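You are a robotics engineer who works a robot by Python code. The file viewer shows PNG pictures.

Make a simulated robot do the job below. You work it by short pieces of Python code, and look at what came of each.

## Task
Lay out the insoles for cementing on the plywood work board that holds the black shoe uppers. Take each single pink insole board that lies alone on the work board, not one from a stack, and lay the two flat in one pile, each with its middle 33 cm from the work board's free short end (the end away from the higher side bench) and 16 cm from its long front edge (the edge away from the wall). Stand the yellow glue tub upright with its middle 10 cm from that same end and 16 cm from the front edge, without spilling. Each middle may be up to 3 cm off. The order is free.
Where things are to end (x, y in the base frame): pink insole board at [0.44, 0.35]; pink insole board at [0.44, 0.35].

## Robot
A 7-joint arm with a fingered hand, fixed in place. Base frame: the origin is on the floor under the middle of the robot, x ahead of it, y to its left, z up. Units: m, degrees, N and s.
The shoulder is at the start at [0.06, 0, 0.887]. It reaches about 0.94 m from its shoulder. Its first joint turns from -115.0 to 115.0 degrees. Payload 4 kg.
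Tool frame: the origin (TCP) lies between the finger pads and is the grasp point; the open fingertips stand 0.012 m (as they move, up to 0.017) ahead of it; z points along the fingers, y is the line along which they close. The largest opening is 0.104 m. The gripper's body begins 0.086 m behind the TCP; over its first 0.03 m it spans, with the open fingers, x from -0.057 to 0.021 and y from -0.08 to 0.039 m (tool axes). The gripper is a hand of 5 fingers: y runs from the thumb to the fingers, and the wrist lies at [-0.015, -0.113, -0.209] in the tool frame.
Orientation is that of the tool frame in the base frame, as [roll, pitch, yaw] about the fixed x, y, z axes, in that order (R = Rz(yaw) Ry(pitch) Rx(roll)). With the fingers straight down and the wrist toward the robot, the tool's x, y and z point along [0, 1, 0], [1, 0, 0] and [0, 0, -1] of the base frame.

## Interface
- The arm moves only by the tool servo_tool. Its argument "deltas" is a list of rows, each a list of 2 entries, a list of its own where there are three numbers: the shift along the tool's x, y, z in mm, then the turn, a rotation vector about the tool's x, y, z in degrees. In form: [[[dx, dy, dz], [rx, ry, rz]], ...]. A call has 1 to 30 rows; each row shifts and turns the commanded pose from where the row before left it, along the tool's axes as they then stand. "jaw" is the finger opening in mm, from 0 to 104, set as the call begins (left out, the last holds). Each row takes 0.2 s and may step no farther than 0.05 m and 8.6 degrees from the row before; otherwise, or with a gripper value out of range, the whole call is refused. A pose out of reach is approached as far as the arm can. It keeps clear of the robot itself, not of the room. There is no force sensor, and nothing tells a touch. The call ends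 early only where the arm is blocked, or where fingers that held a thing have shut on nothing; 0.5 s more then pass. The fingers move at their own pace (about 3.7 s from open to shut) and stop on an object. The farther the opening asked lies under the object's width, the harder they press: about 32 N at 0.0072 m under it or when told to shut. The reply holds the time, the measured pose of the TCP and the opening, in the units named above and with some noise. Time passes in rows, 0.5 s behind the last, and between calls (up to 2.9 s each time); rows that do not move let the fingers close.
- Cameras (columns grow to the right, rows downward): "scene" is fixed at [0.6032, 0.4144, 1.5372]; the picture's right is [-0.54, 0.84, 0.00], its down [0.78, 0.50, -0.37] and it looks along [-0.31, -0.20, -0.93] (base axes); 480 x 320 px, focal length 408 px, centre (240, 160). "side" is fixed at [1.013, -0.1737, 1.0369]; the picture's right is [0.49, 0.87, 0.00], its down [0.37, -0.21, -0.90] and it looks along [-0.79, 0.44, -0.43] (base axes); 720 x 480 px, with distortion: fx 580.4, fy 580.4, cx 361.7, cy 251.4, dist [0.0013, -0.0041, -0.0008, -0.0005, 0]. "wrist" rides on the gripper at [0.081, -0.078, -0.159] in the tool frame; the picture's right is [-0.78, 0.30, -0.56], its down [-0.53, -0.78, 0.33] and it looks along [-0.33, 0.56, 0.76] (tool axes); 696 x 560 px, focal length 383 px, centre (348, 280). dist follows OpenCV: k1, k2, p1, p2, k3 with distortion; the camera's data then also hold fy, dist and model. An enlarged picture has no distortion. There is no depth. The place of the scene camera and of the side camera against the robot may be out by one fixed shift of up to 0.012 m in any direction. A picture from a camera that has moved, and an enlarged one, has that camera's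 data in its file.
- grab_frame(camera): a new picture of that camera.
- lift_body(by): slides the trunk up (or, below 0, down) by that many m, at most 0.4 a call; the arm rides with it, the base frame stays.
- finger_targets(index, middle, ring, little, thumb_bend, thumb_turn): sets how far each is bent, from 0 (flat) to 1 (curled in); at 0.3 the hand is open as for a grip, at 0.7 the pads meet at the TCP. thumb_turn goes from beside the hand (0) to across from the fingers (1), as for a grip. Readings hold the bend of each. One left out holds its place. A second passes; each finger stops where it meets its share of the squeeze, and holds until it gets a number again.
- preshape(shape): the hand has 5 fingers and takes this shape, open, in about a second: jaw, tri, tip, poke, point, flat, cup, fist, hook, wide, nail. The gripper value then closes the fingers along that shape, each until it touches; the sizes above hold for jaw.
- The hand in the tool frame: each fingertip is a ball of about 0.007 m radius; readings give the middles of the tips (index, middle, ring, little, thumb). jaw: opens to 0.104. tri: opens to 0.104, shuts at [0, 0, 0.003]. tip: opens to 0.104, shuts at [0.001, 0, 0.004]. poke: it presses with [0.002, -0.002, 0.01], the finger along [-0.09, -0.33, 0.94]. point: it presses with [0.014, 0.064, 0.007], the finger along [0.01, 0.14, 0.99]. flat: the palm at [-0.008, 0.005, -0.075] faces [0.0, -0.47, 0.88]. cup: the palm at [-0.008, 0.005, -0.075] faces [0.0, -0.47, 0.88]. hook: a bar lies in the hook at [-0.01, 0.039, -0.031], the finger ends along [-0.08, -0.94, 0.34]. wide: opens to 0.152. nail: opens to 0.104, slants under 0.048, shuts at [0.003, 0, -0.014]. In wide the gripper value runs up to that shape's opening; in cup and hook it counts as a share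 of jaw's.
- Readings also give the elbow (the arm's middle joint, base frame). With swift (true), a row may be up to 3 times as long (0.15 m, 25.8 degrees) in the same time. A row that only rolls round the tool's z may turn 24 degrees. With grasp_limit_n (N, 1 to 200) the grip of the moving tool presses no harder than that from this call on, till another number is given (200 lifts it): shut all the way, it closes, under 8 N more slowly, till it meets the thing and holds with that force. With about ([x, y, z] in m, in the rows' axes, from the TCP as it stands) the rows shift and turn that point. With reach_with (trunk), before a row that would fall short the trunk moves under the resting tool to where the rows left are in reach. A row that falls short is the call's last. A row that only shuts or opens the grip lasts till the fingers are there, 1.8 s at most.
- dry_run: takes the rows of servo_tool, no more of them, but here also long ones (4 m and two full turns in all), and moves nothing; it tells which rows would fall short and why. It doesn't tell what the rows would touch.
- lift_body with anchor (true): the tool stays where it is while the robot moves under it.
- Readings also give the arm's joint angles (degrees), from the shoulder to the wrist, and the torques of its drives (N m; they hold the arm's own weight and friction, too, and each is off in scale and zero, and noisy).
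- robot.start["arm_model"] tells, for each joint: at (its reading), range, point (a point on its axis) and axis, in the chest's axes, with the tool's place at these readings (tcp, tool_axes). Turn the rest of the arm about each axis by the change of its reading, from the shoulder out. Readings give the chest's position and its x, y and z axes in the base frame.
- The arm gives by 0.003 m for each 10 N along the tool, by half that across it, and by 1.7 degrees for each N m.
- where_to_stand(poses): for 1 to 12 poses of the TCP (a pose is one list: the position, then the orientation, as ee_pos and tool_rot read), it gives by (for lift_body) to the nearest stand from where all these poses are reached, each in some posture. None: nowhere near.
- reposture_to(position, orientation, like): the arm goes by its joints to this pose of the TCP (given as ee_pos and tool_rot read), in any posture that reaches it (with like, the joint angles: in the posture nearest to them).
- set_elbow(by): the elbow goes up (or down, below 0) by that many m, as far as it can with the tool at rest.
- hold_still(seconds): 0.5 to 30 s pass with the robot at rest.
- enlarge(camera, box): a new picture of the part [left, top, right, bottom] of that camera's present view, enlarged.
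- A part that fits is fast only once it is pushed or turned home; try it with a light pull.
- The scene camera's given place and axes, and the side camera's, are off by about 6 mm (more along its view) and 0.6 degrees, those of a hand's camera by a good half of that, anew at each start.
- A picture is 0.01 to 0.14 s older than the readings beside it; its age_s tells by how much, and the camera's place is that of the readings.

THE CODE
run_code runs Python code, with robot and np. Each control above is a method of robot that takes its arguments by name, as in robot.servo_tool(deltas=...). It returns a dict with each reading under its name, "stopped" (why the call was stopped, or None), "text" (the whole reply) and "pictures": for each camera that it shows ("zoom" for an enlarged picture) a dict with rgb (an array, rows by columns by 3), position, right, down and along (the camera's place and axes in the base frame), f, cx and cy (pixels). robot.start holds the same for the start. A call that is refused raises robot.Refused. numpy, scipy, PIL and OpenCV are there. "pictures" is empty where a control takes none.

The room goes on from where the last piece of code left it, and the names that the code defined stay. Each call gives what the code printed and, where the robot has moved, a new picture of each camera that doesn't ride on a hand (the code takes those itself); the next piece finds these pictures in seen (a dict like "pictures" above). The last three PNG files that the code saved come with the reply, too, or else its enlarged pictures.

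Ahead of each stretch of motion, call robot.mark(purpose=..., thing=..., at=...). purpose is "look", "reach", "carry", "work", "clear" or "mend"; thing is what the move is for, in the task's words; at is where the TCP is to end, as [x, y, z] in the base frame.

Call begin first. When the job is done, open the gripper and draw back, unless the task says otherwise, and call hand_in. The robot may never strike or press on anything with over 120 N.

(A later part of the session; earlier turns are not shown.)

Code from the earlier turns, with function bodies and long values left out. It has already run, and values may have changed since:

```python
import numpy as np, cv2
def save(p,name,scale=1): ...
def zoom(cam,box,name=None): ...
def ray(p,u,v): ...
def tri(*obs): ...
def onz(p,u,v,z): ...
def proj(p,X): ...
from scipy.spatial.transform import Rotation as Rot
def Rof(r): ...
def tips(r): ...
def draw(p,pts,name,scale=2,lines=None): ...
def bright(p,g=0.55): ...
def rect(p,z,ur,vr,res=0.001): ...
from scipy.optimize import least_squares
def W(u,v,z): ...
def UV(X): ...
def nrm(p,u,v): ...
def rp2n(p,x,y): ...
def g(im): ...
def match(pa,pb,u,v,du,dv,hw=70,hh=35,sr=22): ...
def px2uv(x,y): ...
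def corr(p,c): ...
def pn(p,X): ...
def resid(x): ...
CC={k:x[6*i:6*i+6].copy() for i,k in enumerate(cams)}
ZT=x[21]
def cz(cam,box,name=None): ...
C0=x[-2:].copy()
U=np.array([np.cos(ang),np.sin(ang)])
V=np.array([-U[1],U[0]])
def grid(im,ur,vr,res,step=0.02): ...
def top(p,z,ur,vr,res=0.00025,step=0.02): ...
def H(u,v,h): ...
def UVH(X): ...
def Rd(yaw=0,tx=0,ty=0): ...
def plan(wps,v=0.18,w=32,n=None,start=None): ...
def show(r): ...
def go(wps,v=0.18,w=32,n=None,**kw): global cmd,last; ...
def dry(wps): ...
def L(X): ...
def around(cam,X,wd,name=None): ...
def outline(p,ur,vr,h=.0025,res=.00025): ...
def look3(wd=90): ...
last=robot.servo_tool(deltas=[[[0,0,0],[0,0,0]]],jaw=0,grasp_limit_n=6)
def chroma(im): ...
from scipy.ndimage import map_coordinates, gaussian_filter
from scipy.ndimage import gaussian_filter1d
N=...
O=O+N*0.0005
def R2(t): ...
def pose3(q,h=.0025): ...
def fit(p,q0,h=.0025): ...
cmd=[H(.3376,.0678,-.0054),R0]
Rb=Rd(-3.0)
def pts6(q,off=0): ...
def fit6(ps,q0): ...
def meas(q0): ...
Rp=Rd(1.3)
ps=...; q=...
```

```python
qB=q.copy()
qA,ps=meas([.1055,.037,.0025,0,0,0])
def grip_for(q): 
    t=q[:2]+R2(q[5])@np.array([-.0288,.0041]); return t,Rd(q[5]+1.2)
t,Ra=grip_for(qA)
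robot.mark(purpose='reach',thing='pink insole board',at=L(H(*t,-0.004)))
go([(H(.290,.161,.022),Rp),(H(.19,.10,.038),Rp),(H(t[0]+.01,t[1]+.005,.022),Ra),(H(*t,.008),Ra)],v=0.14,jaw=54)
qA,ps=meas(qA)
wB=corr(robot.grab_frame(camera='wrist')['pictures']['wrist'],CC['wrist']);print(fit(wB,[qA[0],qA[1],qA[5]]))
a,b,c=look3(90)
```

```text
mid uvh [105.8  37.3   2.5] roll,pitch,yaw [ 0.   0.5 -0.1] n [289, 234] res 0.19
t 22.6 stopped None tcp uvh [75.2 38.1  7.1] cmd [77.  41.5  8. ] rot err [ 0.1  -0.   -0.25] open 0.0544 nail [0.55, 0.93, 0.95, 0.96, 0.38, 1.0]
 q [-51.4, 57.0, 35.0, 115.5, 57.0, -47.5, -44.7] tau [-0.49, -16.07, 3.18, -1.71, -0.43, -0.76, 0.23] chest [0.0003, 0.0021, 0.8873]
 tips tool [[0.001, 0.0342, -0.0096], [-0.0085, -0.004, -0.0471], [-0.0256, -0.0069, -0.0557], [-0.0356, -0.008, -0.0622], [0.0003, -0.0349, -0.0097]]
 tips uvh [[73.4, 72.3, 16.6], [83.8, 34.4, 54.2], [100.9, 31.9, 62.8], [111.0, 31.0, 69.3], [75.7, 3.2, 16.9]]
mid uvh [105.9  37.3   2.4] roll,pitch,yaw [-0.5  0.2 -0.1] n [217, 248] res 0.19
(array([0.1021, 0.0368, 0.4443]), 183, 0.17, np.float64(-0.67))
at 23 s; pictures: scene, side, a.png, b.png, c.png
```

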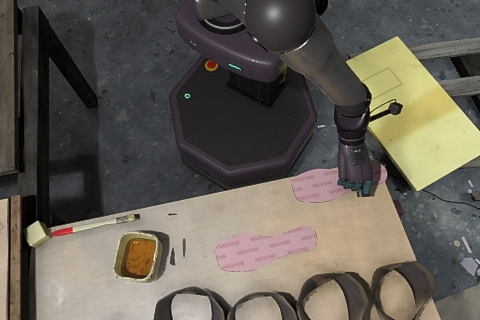

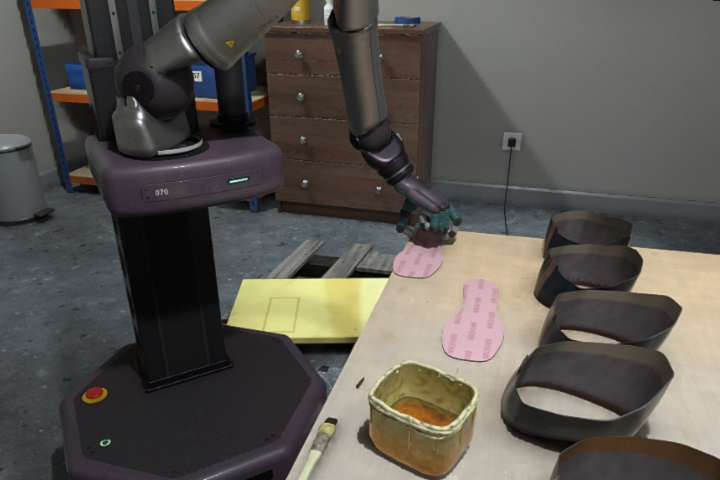

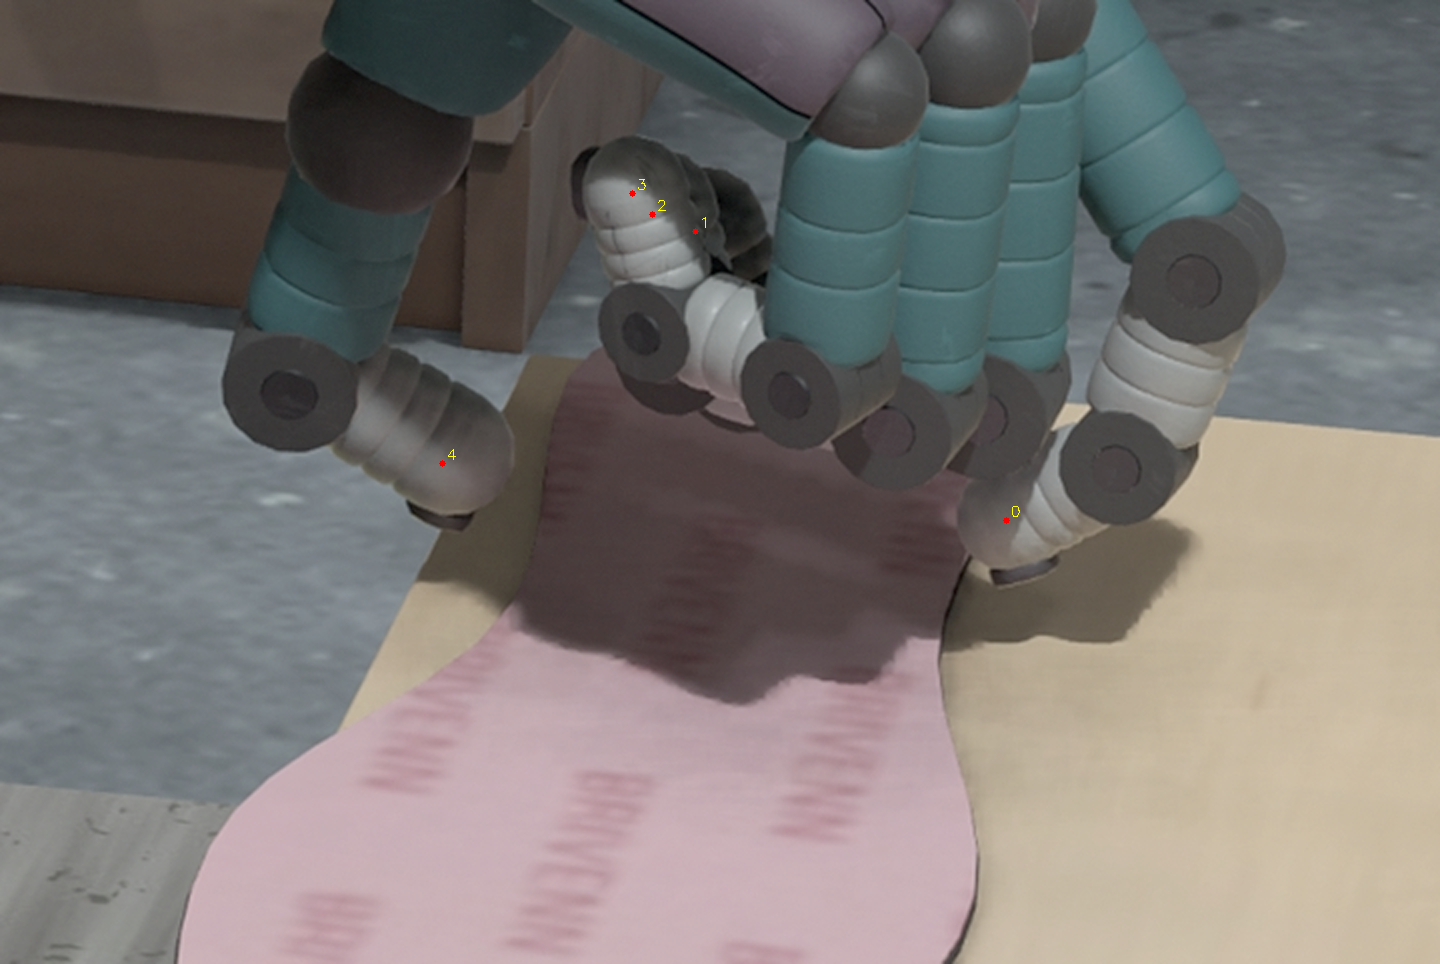

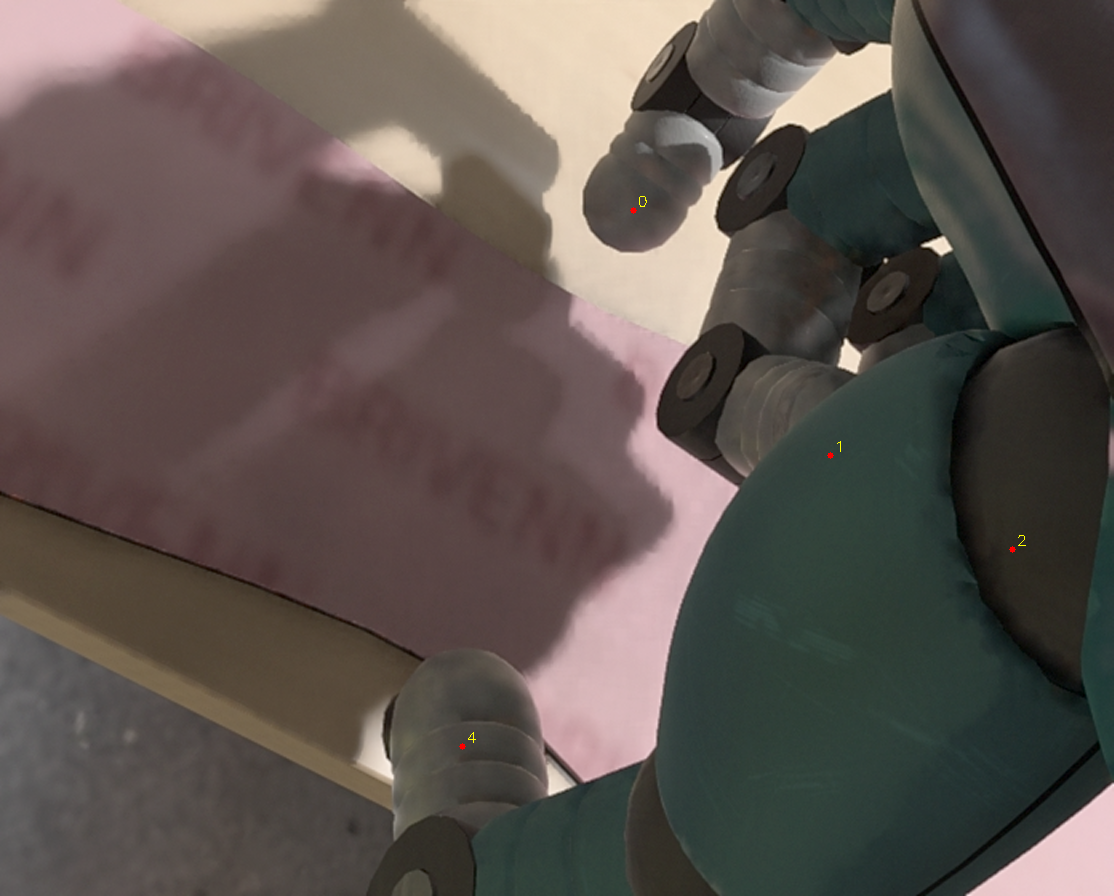

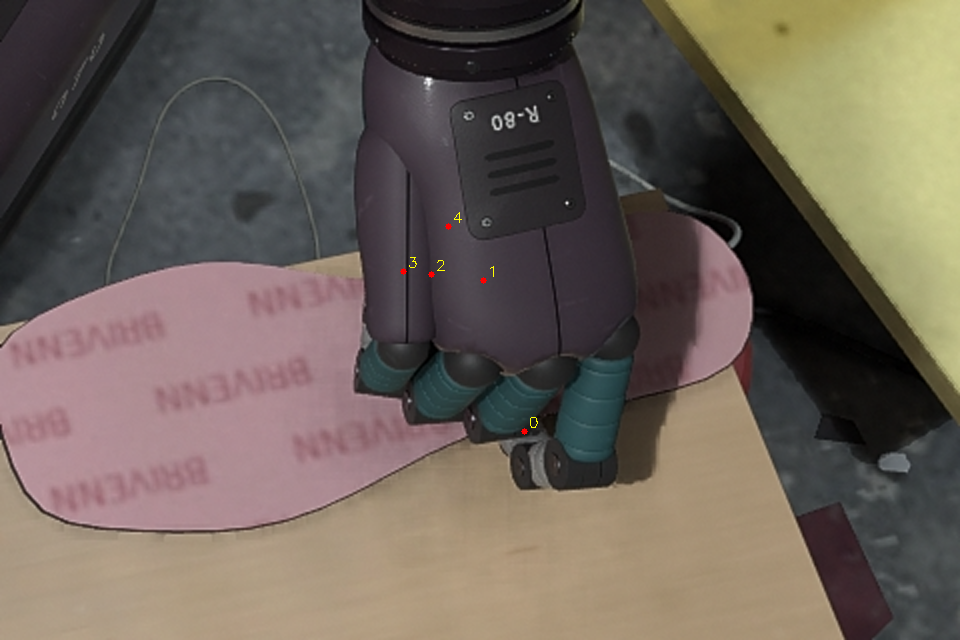

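```python
t=np.array([.0772,.0427])
robot.mark(purpose='reach',thing='pink insole board',at=L(H(*t,-0.004)))
go([(H(*t,-0.0065),Ra)],n=4)
lag=last['ee_pos'][2]-cmd[0][2];print('lag',lag)
qA,ps=meas(qA)
if lag>0.002 and np.linalg.norm(qA[:2]-[.1059,.0373])<0.003:
    go([(H(*t,-0.008),Ra)],n=2,jaw=36,grasp_limit_n=5)
a,b,c=look3(90)
```

```text
t 24.0 stopped None tcp uvh [76.  41.2 -2.5] cmd [77.2 42.7 -6.5] rot err [-0.    0.   -0.45] open 0.0532 nail [0.56, 0.93, 0.95, 0.96, 0.38, 1.0]
 q [-51.5, 58.8, 34.3, 114.3, 55.6, -47.3, -44.2] tau [0.6, -12.57, 0.34, -1.5, 0.26, -0.43, 0.05] chest [0.0012, 0.0003, 0.8877]
 tips tool [[-0.0001, 0.0334, -0.0103], [-0.0085, -0.004, -0.0471], [-0.0256, -0.0069, -0.0557], [-0.0356, -0.008, -0.0622], [0.0003, -0.0352, -0.0111]]
 tips uvh [[75.2, 74.6, 7.8], [84.6, 37.4, 44.6], [101.8, 35.0, 53.2], [111.8, 34.2, 59.7], [76.6, 6.0, 8.6]]
lag 0.004004723248466124
mid uvh [105.9  37.4   2.3] roll,pitch,yaw [-0.6  0.1 -0.2] n [206, 236] res 0.18
t 25.5 stopped None tcp uvh [76.7 42.6 -4.7] cmd [77.2 42.7 -8. ] rot err [0.2  0.   0.15] open 0.05 nail [0.58, 0.98, 1.0, 1.0, 0.38, 1.0]
 q [-51.6, 59.2, 34.1, 114.0, 55.7, -47.4, -44.1] tau [-0.1, -13.3, 2.13, -1.1, -0.17, -0.49, 0.11] chest [0.0014, 0.0006, 0.8876]
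 tips tool [[0.0009, 0.0327, -0.0132], [-0.0095, -0.0042, -0.0555], [-0.0249, -0.0071, -0.0621], [-0.0358, -0.0061, -0.068], [0.0011, -0.0328, -0.0134]]
 tips uvh [[75.3, 75.4, 8.4], [86.3, 38.8, 50.8], [101.7, 36.2, 57.4], [112.6, 37.4, 63.3], [76.1, 9.9, 8.8]]
at 25 s; pictures: scene, side, a.png, b.png, c.png
```

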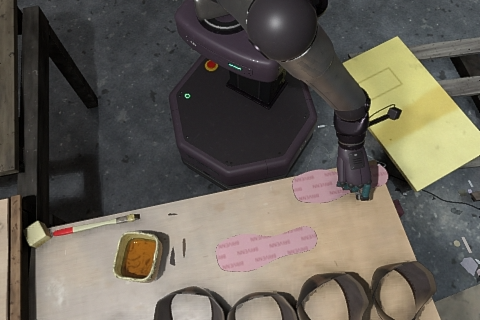

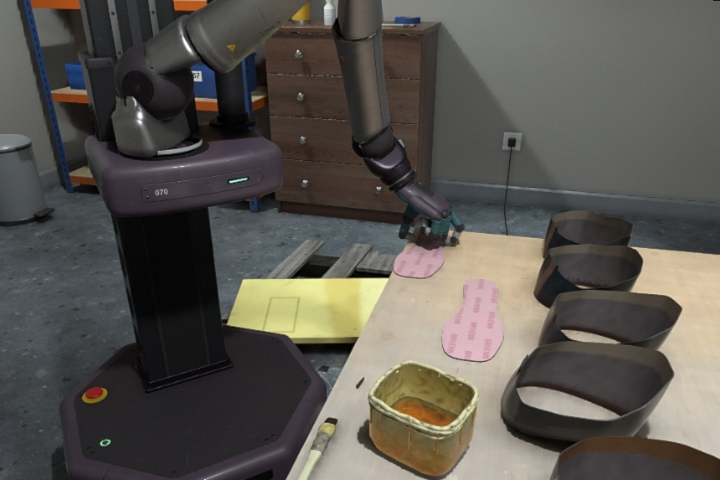

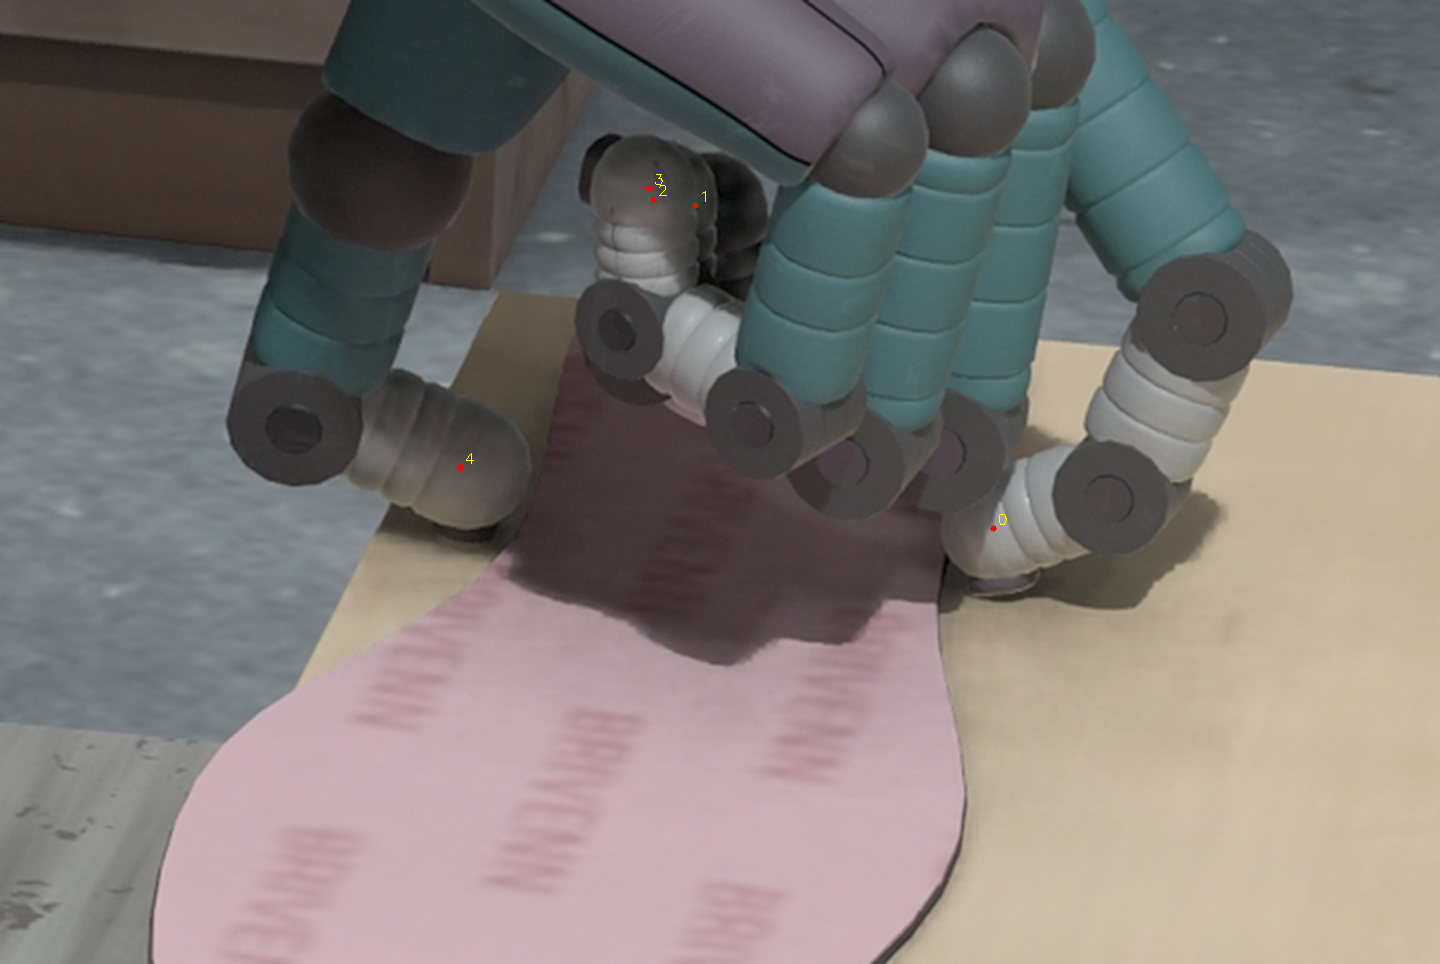

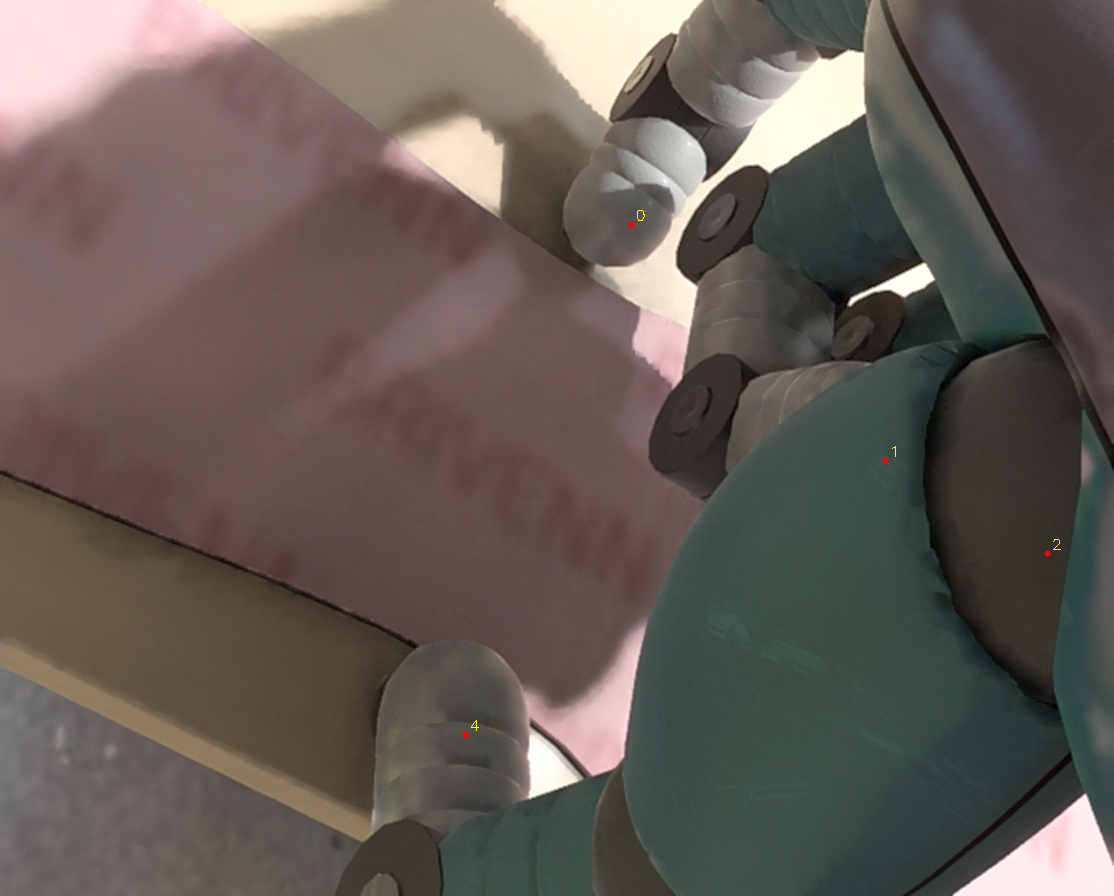

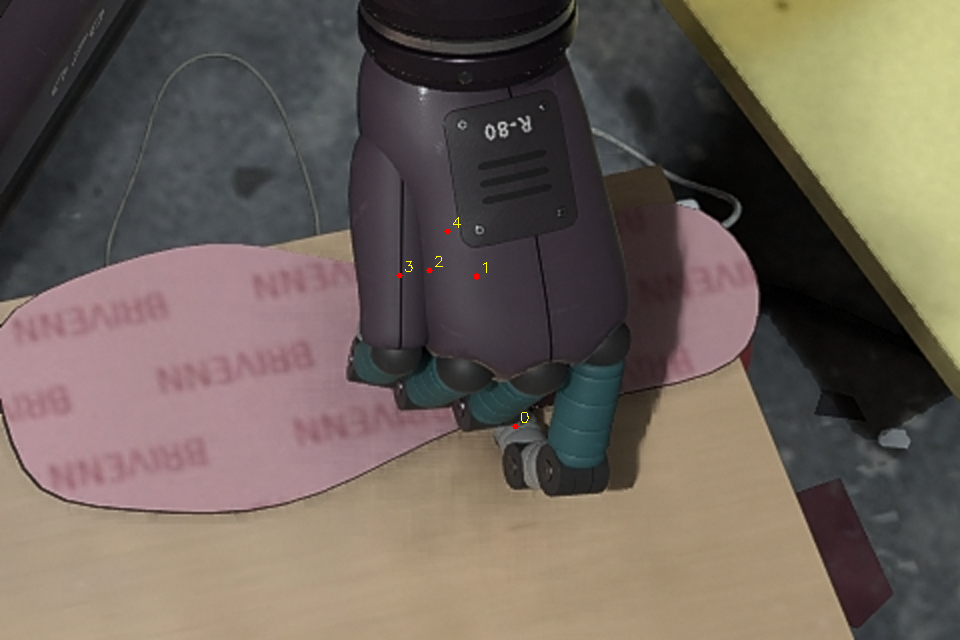

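```python
robot.mark(purpose='carry',thing='pink insole board',at=L(H(.293,.163,-0.002)))
go([(H(*t,0.008),Ra),(H(t[0]+.003,t[1]+.004,0.018),Ra)],n=6)
qA,ps=meas([.109,.042,.022,0,2.5,-1.5])
qB,_=meas(qB)
draw(ps[1],[],'a.png',1.5,[pts6(qA)[:,0]])
```

```text
t 27.1 stopped None tcp uvh [81.  44.7 18.1] cmd [80.2 46.7 18. ] rot err [0.1  0.   0.15] open 0.0501 nail [0.58, 1.0, 1.0, 1.0, 0.38, 1.0]
 q [-50.5, 54.9, 34.9, 115.4, 58.9, -45.7, -46.6] tau [0.17, -17.15, 3.05, -2.15, -0.26, -0.63, 0.08] chest [-0.0002, 0.0012, 0.8862]
 tips tool [[0.0009, 0.0323, -0.0126], [-0.0091, -0.0032, -0.0573], [-0.0255, -0.0057, -0.0641], [-0.0357, -0.0072, -0.0696], [-0.0003, -0.0327, -0.0118]]
 tips uvh [[79.6, 77.0, 30.6], [90.1, 41.8, 75.4], [106.6, 39.6, 82.2], [116.8, 38.2, 87.7], [81.8, 12.1, 30.0]]
mid uvh [110.2  44.   24.7] roll,pitch,yaw [-0.2  3.8 -0.8] n [224, 205] res 0.2
mid uvh [322.2 158.7   2.6] roll,pitch,yaw [0.2 0.2 0.4] n [307, 307] res 0.19
at 27 s; pictures: scene, side, a.png
```

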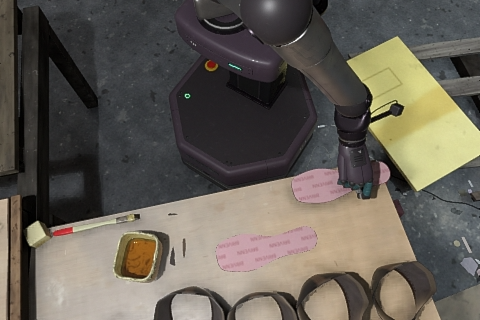

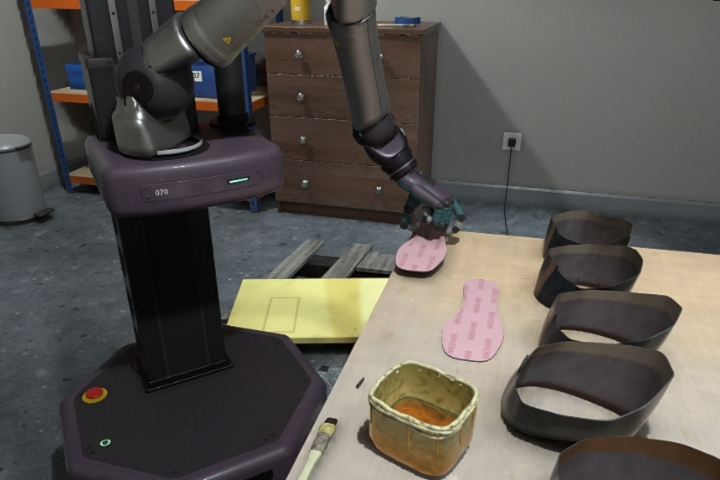

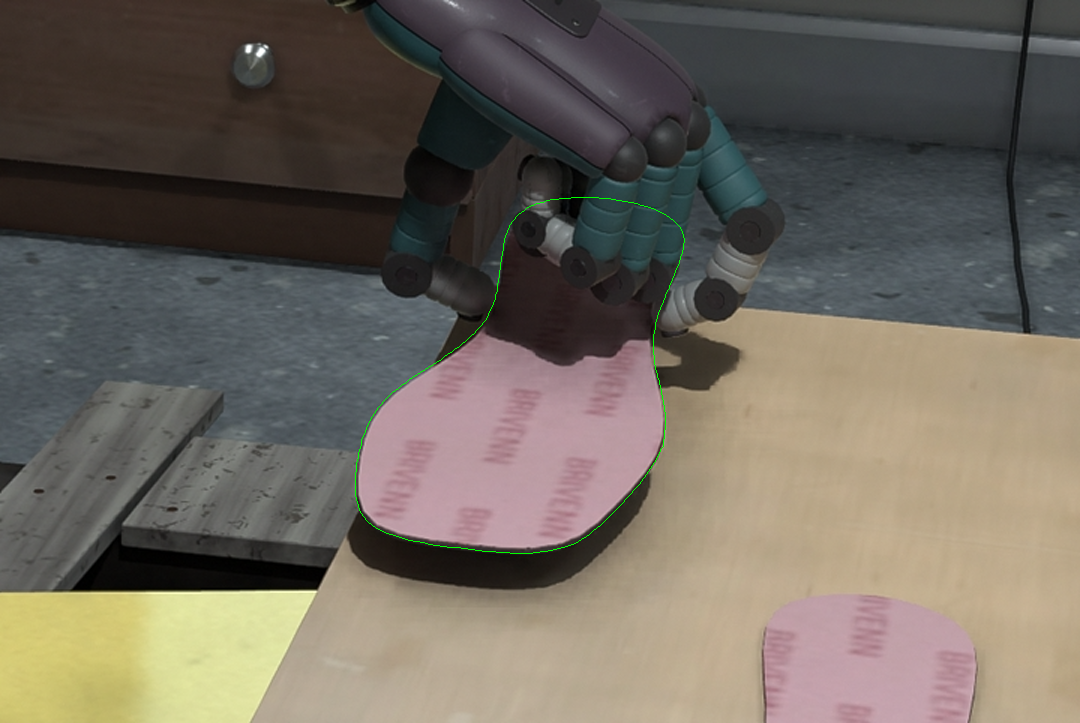

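```python
Rp=Rd(2.3); tp=np.array([.2925,.1615])
go([(H(.18,.105,.032),Rd(1.7)),(H(tp[0]-.008,tp[1]-.003,.024),Rp),(H(*tp,.014),Rp)],v=0.10)
qA,ps=meas([.322,.159,.0205,0,3.8,0.4])
flat=np.array([qA[0],qA[1],.0025,0,0,qA[5]])
draw(ps[1],[],'a.png',2,[pts6(qA)[:,0],pts6(qB)[:,0]]);draw(ps[0],[],'b.png',2.5,[pts6(qA)[:,0]]);save(ps[1],'c.png',2)
```

```text
t 30.6 stopped None tcp uvh [293.4 158.9  15.1] cmd [292.5 161.5  14. ] rot err [ 0.   -0.   -0.22] open 0.0501 nail [0.58, 1.0, 1.0, 1.0, 0.38, 1.0]
 q [-22.0, 54.9, 27.2, 106.8, 38.3, -20.3, -56.6] tau [0.77, -17.79, 3.61, -3.53, -0.23, -0.68, 0.23] chest [0.0003, 0.002, 0.8868]
 tips tool [[0.0009, 0.0323, -0.0126], [-0.0091, -0.0032, -0.0573], [-0.0253, -0.0049, -0.0641], [-0.0363, -0.006, -0.0688], [0.0013, -0.033, -0.0123]]
 tips uvh [[291.1, 191.1, 27.7], [302.7, 156.1, 72.4], [318.9, 155.1, 79.2], [330.0, 154.5, 83.9], [293.6, 125.9, 27.4]]
mid uvh [324.2 156.5  23.7] roll,pitch,yaw [-3.4 10.  -0.8] n [129, 168] res 0.37
at 31 s; pictures: scene, side, a.png, b.png, c.png
```

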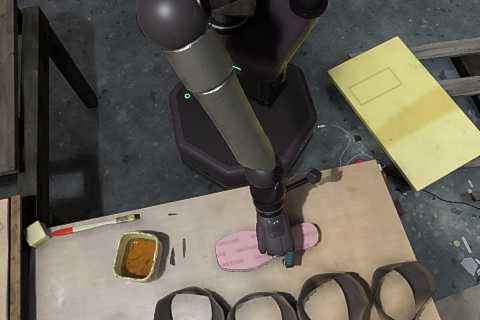

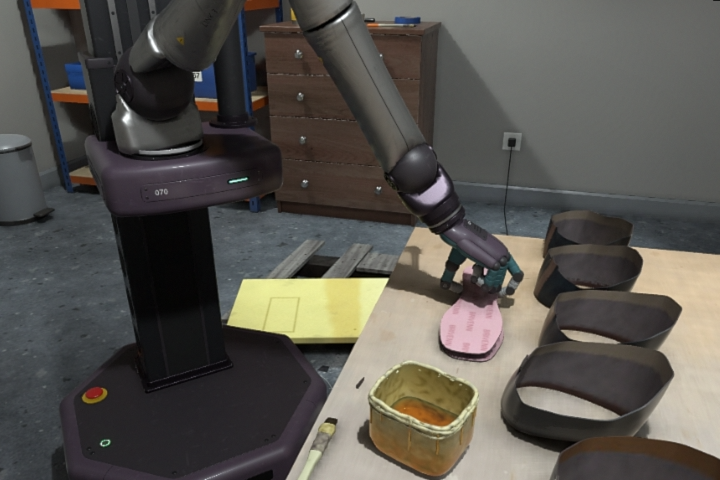

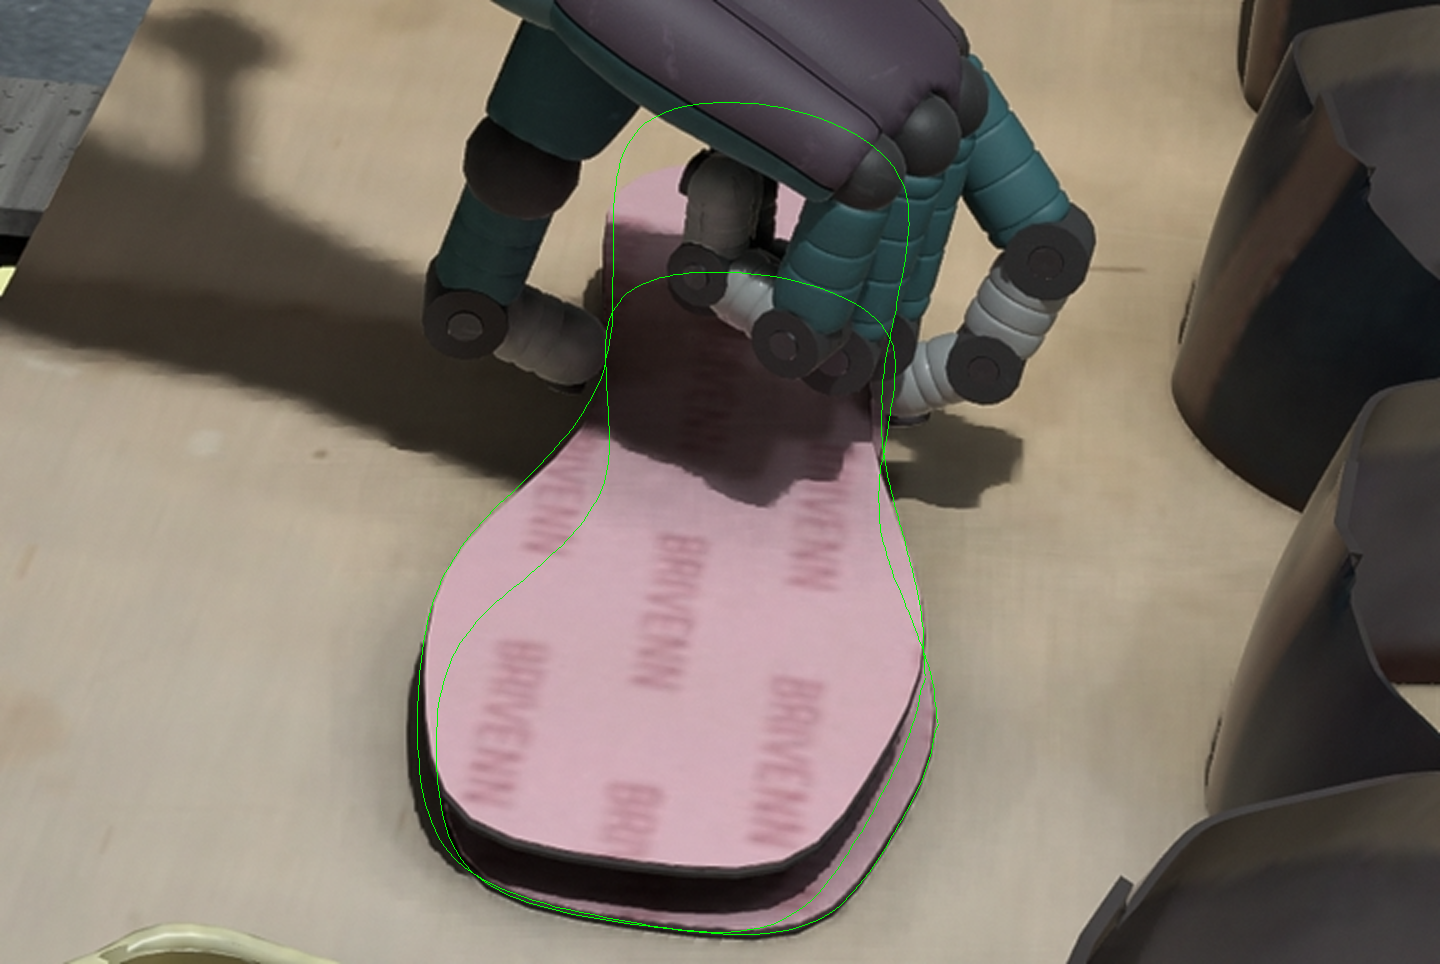

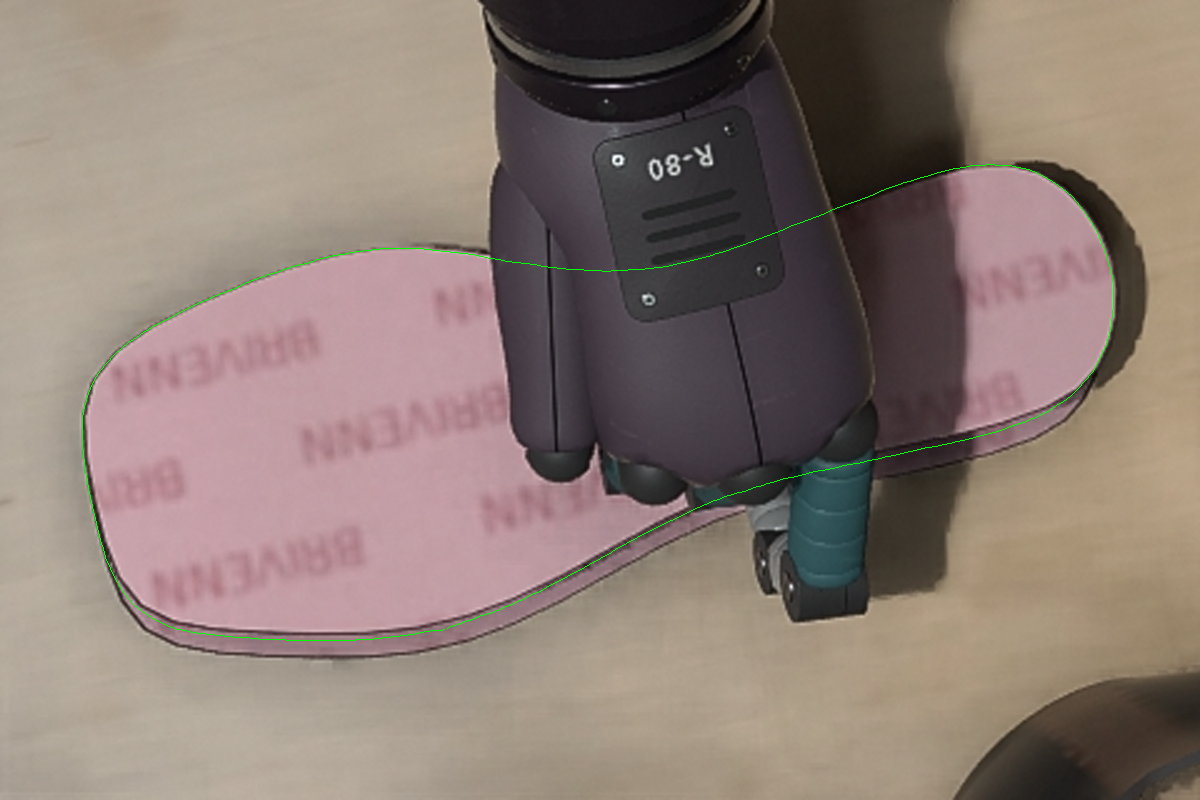

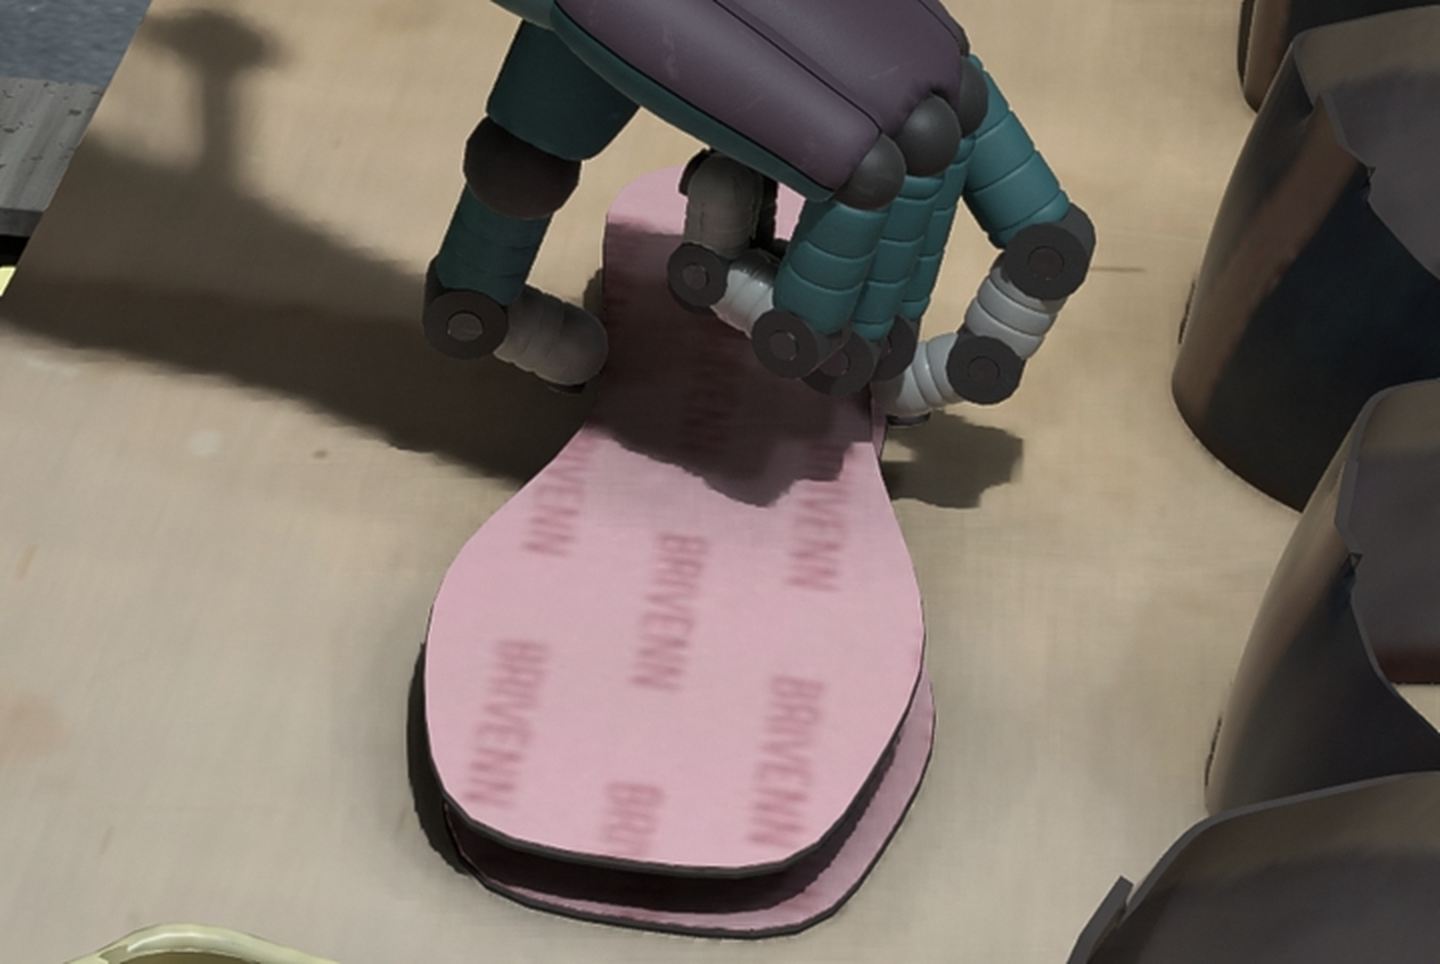

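```python
Rp=Rd(3.0); tp=np.array([.292,.164])
robot.mark(purpose='carry',thing='pink insole board',at=L(H(*tp,-0.002)))
go([(H(*tp,.008),Rp),(H(*tp,-.0025),Rp)],n=5)
a0=around('side',H(.33,.16,0),180,'c.png')
if last['stopped'] is None:
    robot.mark(purpose='clear',thing='pink insole board',at=L(H(*tp,0.004)))
    go([(H(*tp,.004),Rp)],n=3,jaw=57)
a1=around('side',H(.33,.16,0),180);b1=around('scene',H(.322,.16,0),120)
draw(a1,[],'a.png',2);draw(b1,[],'b.png',2.5)
```

```text
t 31.9 stopped None tcp uvh [291.  164.1  -1.7] cmd [292.  164.   -2.5] rot err [-0.    0.   -0.02] open 0.0501 nail [0.58, 1.0, 1.0, 1.0, 0.38, 1.0]
 q [-22.1, 58.3, 27.4, 104.8, 36.2, -21.2, -56.3] tau [-0.67, -17.9, 3.08, -2.73, -0.11, -0.67, 0.16] chest [0.0003, 0.002, 0.8868]
 tips tool [[0.0009, 0.0323, -0.0126], [-0.0091, -0.0032, -0.0573], [-0.0253, -0.0049, -0.0641], [-0.0363, -0.006, -0.0688], [0.0011, -0.0329, -0.0133]]
 tips uvh [[288.4, 196.3, 10.9], [300.2, 161.4, 55.6], [316.5, 160.5, 62.4], [327.6, 160.0, 67.1], [291.6, 131.2, 11.6]]
t 33.1 stopped None tcp uvh [290.7 163.1   3.8] cmd [292. 164.   4.] rot err [ 0.1  -0.   -0.02] open 0.0572 nail [0.53, 0.94, 0.96, 0.98, 0.38, 1.0]
 q [-22.2, 57.3, 27.1, 105.2, 36.8, -20.7, -56.4] tau [-0.03, -18.16, 3.12, -2.57, -0.14, -0.56, 0.19] chest [0.0003, 0.002, 0.8868]
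 tips tool [[0.0, 0.035, -0.007], [-0.009, -0.0039, -0.0491], [-0.0248, -0.0073, -0.0574], [-0.0368, -0.0075, -0.0646], [0.001, -0.0368, -0.0085]]
 tips uvh [[288.9, 198.1, 10.7], [299.9, 159.8, 52.9], [315.9, 157.2, 61.2], [327.9, 157.7, 68.4], [291.7, 126.3, 12.4]]
at 33 s; pictures: scene, side, c.png, a.png, b.png
```

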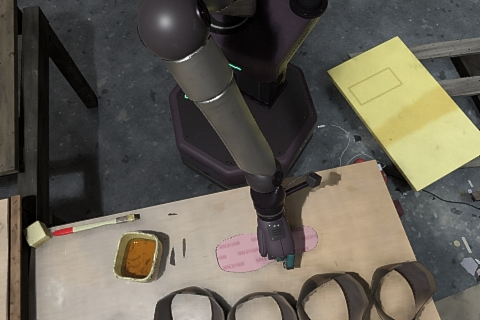

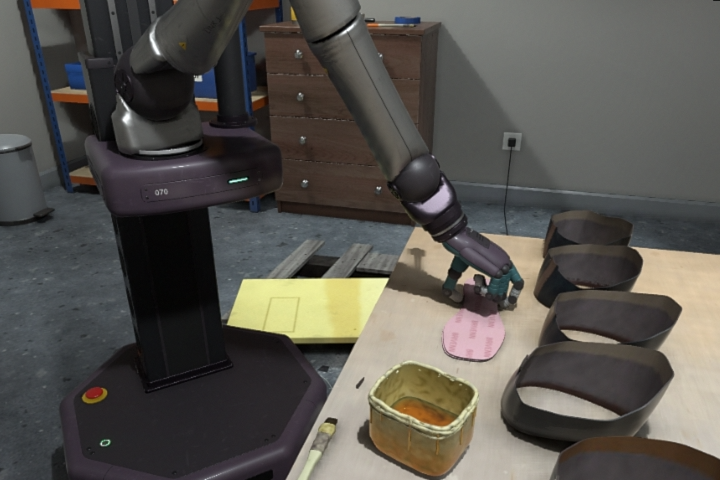

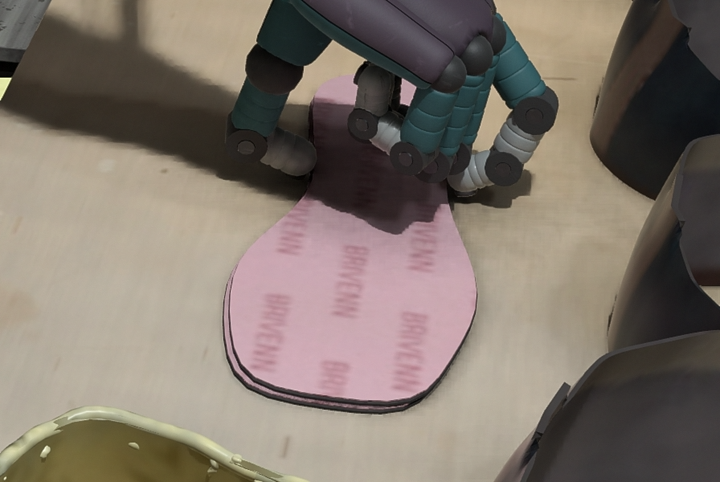

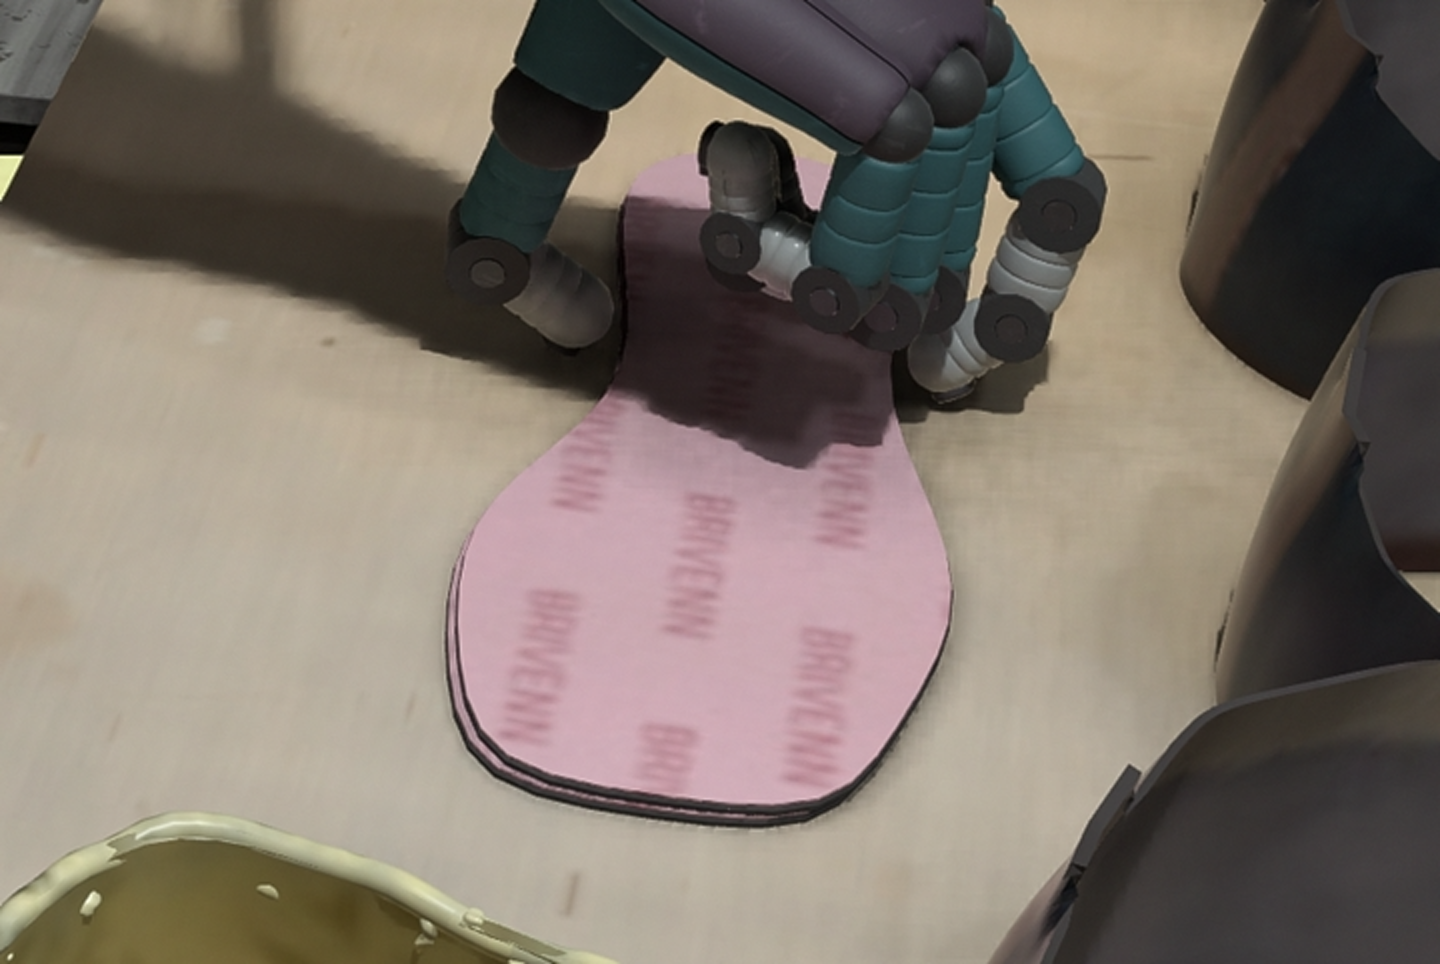

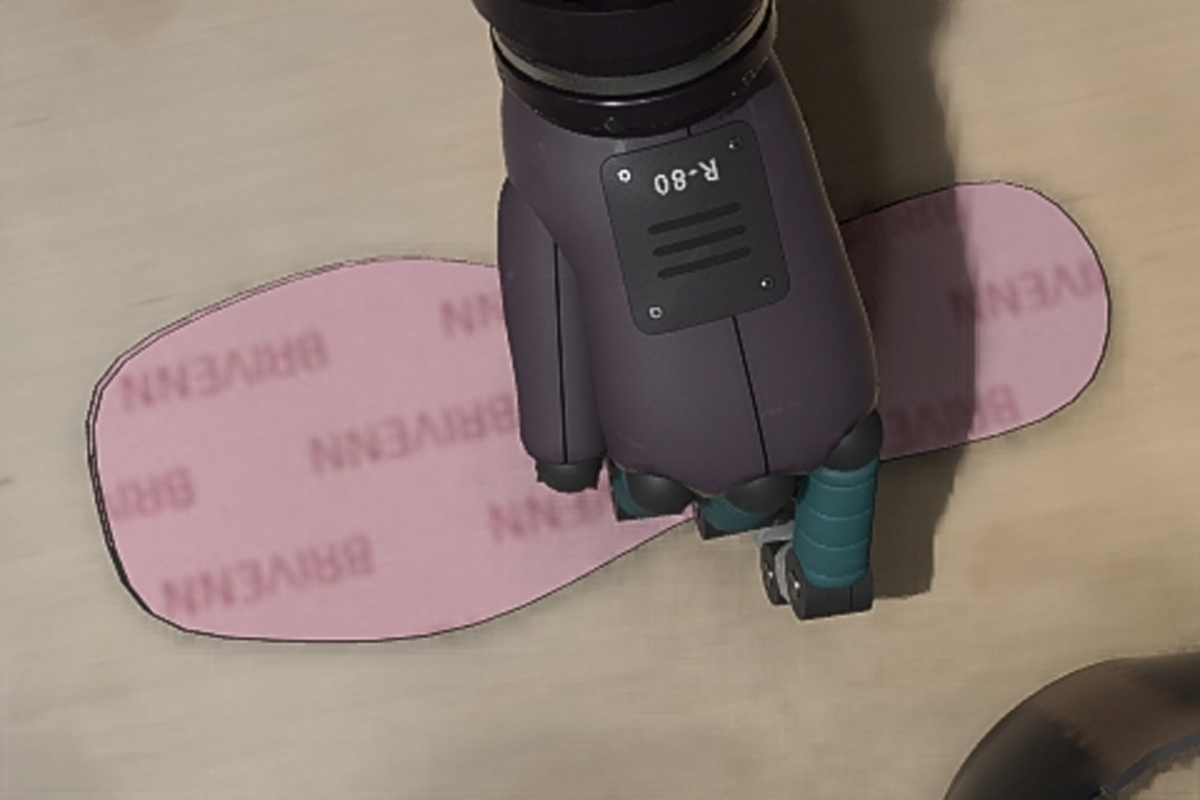

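```python
tubc=np.array([.6115,.1275]); ty=-19.0
def tub_tcp(c,yaw): return c+R2(yaw)@np.array([-.007,0.001])
Rt=Rd(ty); tt=tub_tcp(tubc,ty)
robot.mark(purpose='reach',thing='yellow glue tub',at=L(H(*tt,0.054)))
go([(H(tp[0]+.002,tp[1]-.002,.035),Rp),(H(.42,.135,.125),Rd(-7)),(H(tt[0]-.03,tt[1],.13),Rd(-18)),(H(*tt,.118),Rt)],v=0.16)
last=robot.preshape(shape='wide');show(last)
X=H(*tubc,.072)
a=around('side',X,240);b=corr(robot.grab_frame(camera='wrist')['pictures']['wrist'],CC['wrist']);c=around('scene',X,120)
def tubline(c,yaw,h,wx=.091,wy=.102,r=.02):
    P=[]
    for k,(sx,sy) in enumerate([(1,1),(-1,1),(-1,-1),(1,-1)]):
        for t_ in np.radians(np.linspace(90*k,90*k+90,7)): P.append([sx*(wx/2-r)+r*np.cos(t_),sy*(wy/2-r)+r*np.sin(t_)])
    P=np.array(P+P[:1])@R2(yaw).T+c
    return [H(u,v,h) for u,v in P]
ln=[tubline(tubc,ty,.071)]
T=tips(last)
draw(a,T,'a.png',1.6,ln);draw(bright(b,.8),T,'b.png',1.6,ln);draw(c,T,'c.png',2,ln)
```

```text
t 36.6 stopped None tcp uvh [607.  130.7 118. ] cmd [605.2 130.7 118. ] rot err [-0.1  -0.1  -0.12] open 0.057 nail [0.53, 0.93, 0.95, 0.96, 0.38, 1.0]
 q [-3.4, 41.7, 7.0, 96.9, 46.4, 8.8, -62.4] tau [-0.16, -18.36, 0.71, -6.15, 0.15, -0.45, 0.18] chest [0.0014, 0.0006, 0.8856]
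 tips tool [[0.0, 0.035, -0.007], [-0.0094, -0.0044, -0.0479], [-0.0249, -0.0067, -0.0555], [-0.0371, -0.0078, -0.062], [0.001, -0.0368, -0.0085]]
 tips uvh [[618.3, 163.8, 125.1], [614.4, 123.4, 165.9], [628.3, 116.2, 173.5], [639.5, 111.2, 180.1], [594.2, 96.2, 126.4]]
t 37.5 stopped None tcp uvh [606.6 131.  118. ] cmd [605.2 130.7 118. ] rot err [-0.   -0.1  -0.12] open 0.1515 wide [0.14, 0.17, 0.16, 0.1, 0.0, 1.0]
 q [-3.6, 41.7, 6.8, 96.8, 46.3, 8.9, -62.3] tau [-0.01, -18.55, 1.26, -5.79, 0.3, -0.62, 0.12] chest [0.0014, 0.0006, 0.8856]
 tips tool [[0.0059, 0.0823, -0.014], [-0.0105, 0.081, -0.0126], [-0.0279, 0.0793, -0.0145], [-0.0457, 0.0707, -0.0301], [-0.0005, -0.0831, -0.0145]]
 tips uvh [[627.6, 210.8, 132.0], [642.7, 204.2, 130.6], [658.6, 197.0, 132.6], [672.7, 183.1, 148.2], [580.2, 52.2, 132.5]]
at 37 s; pictures: scene, side, a.png, b.png, c.png
```

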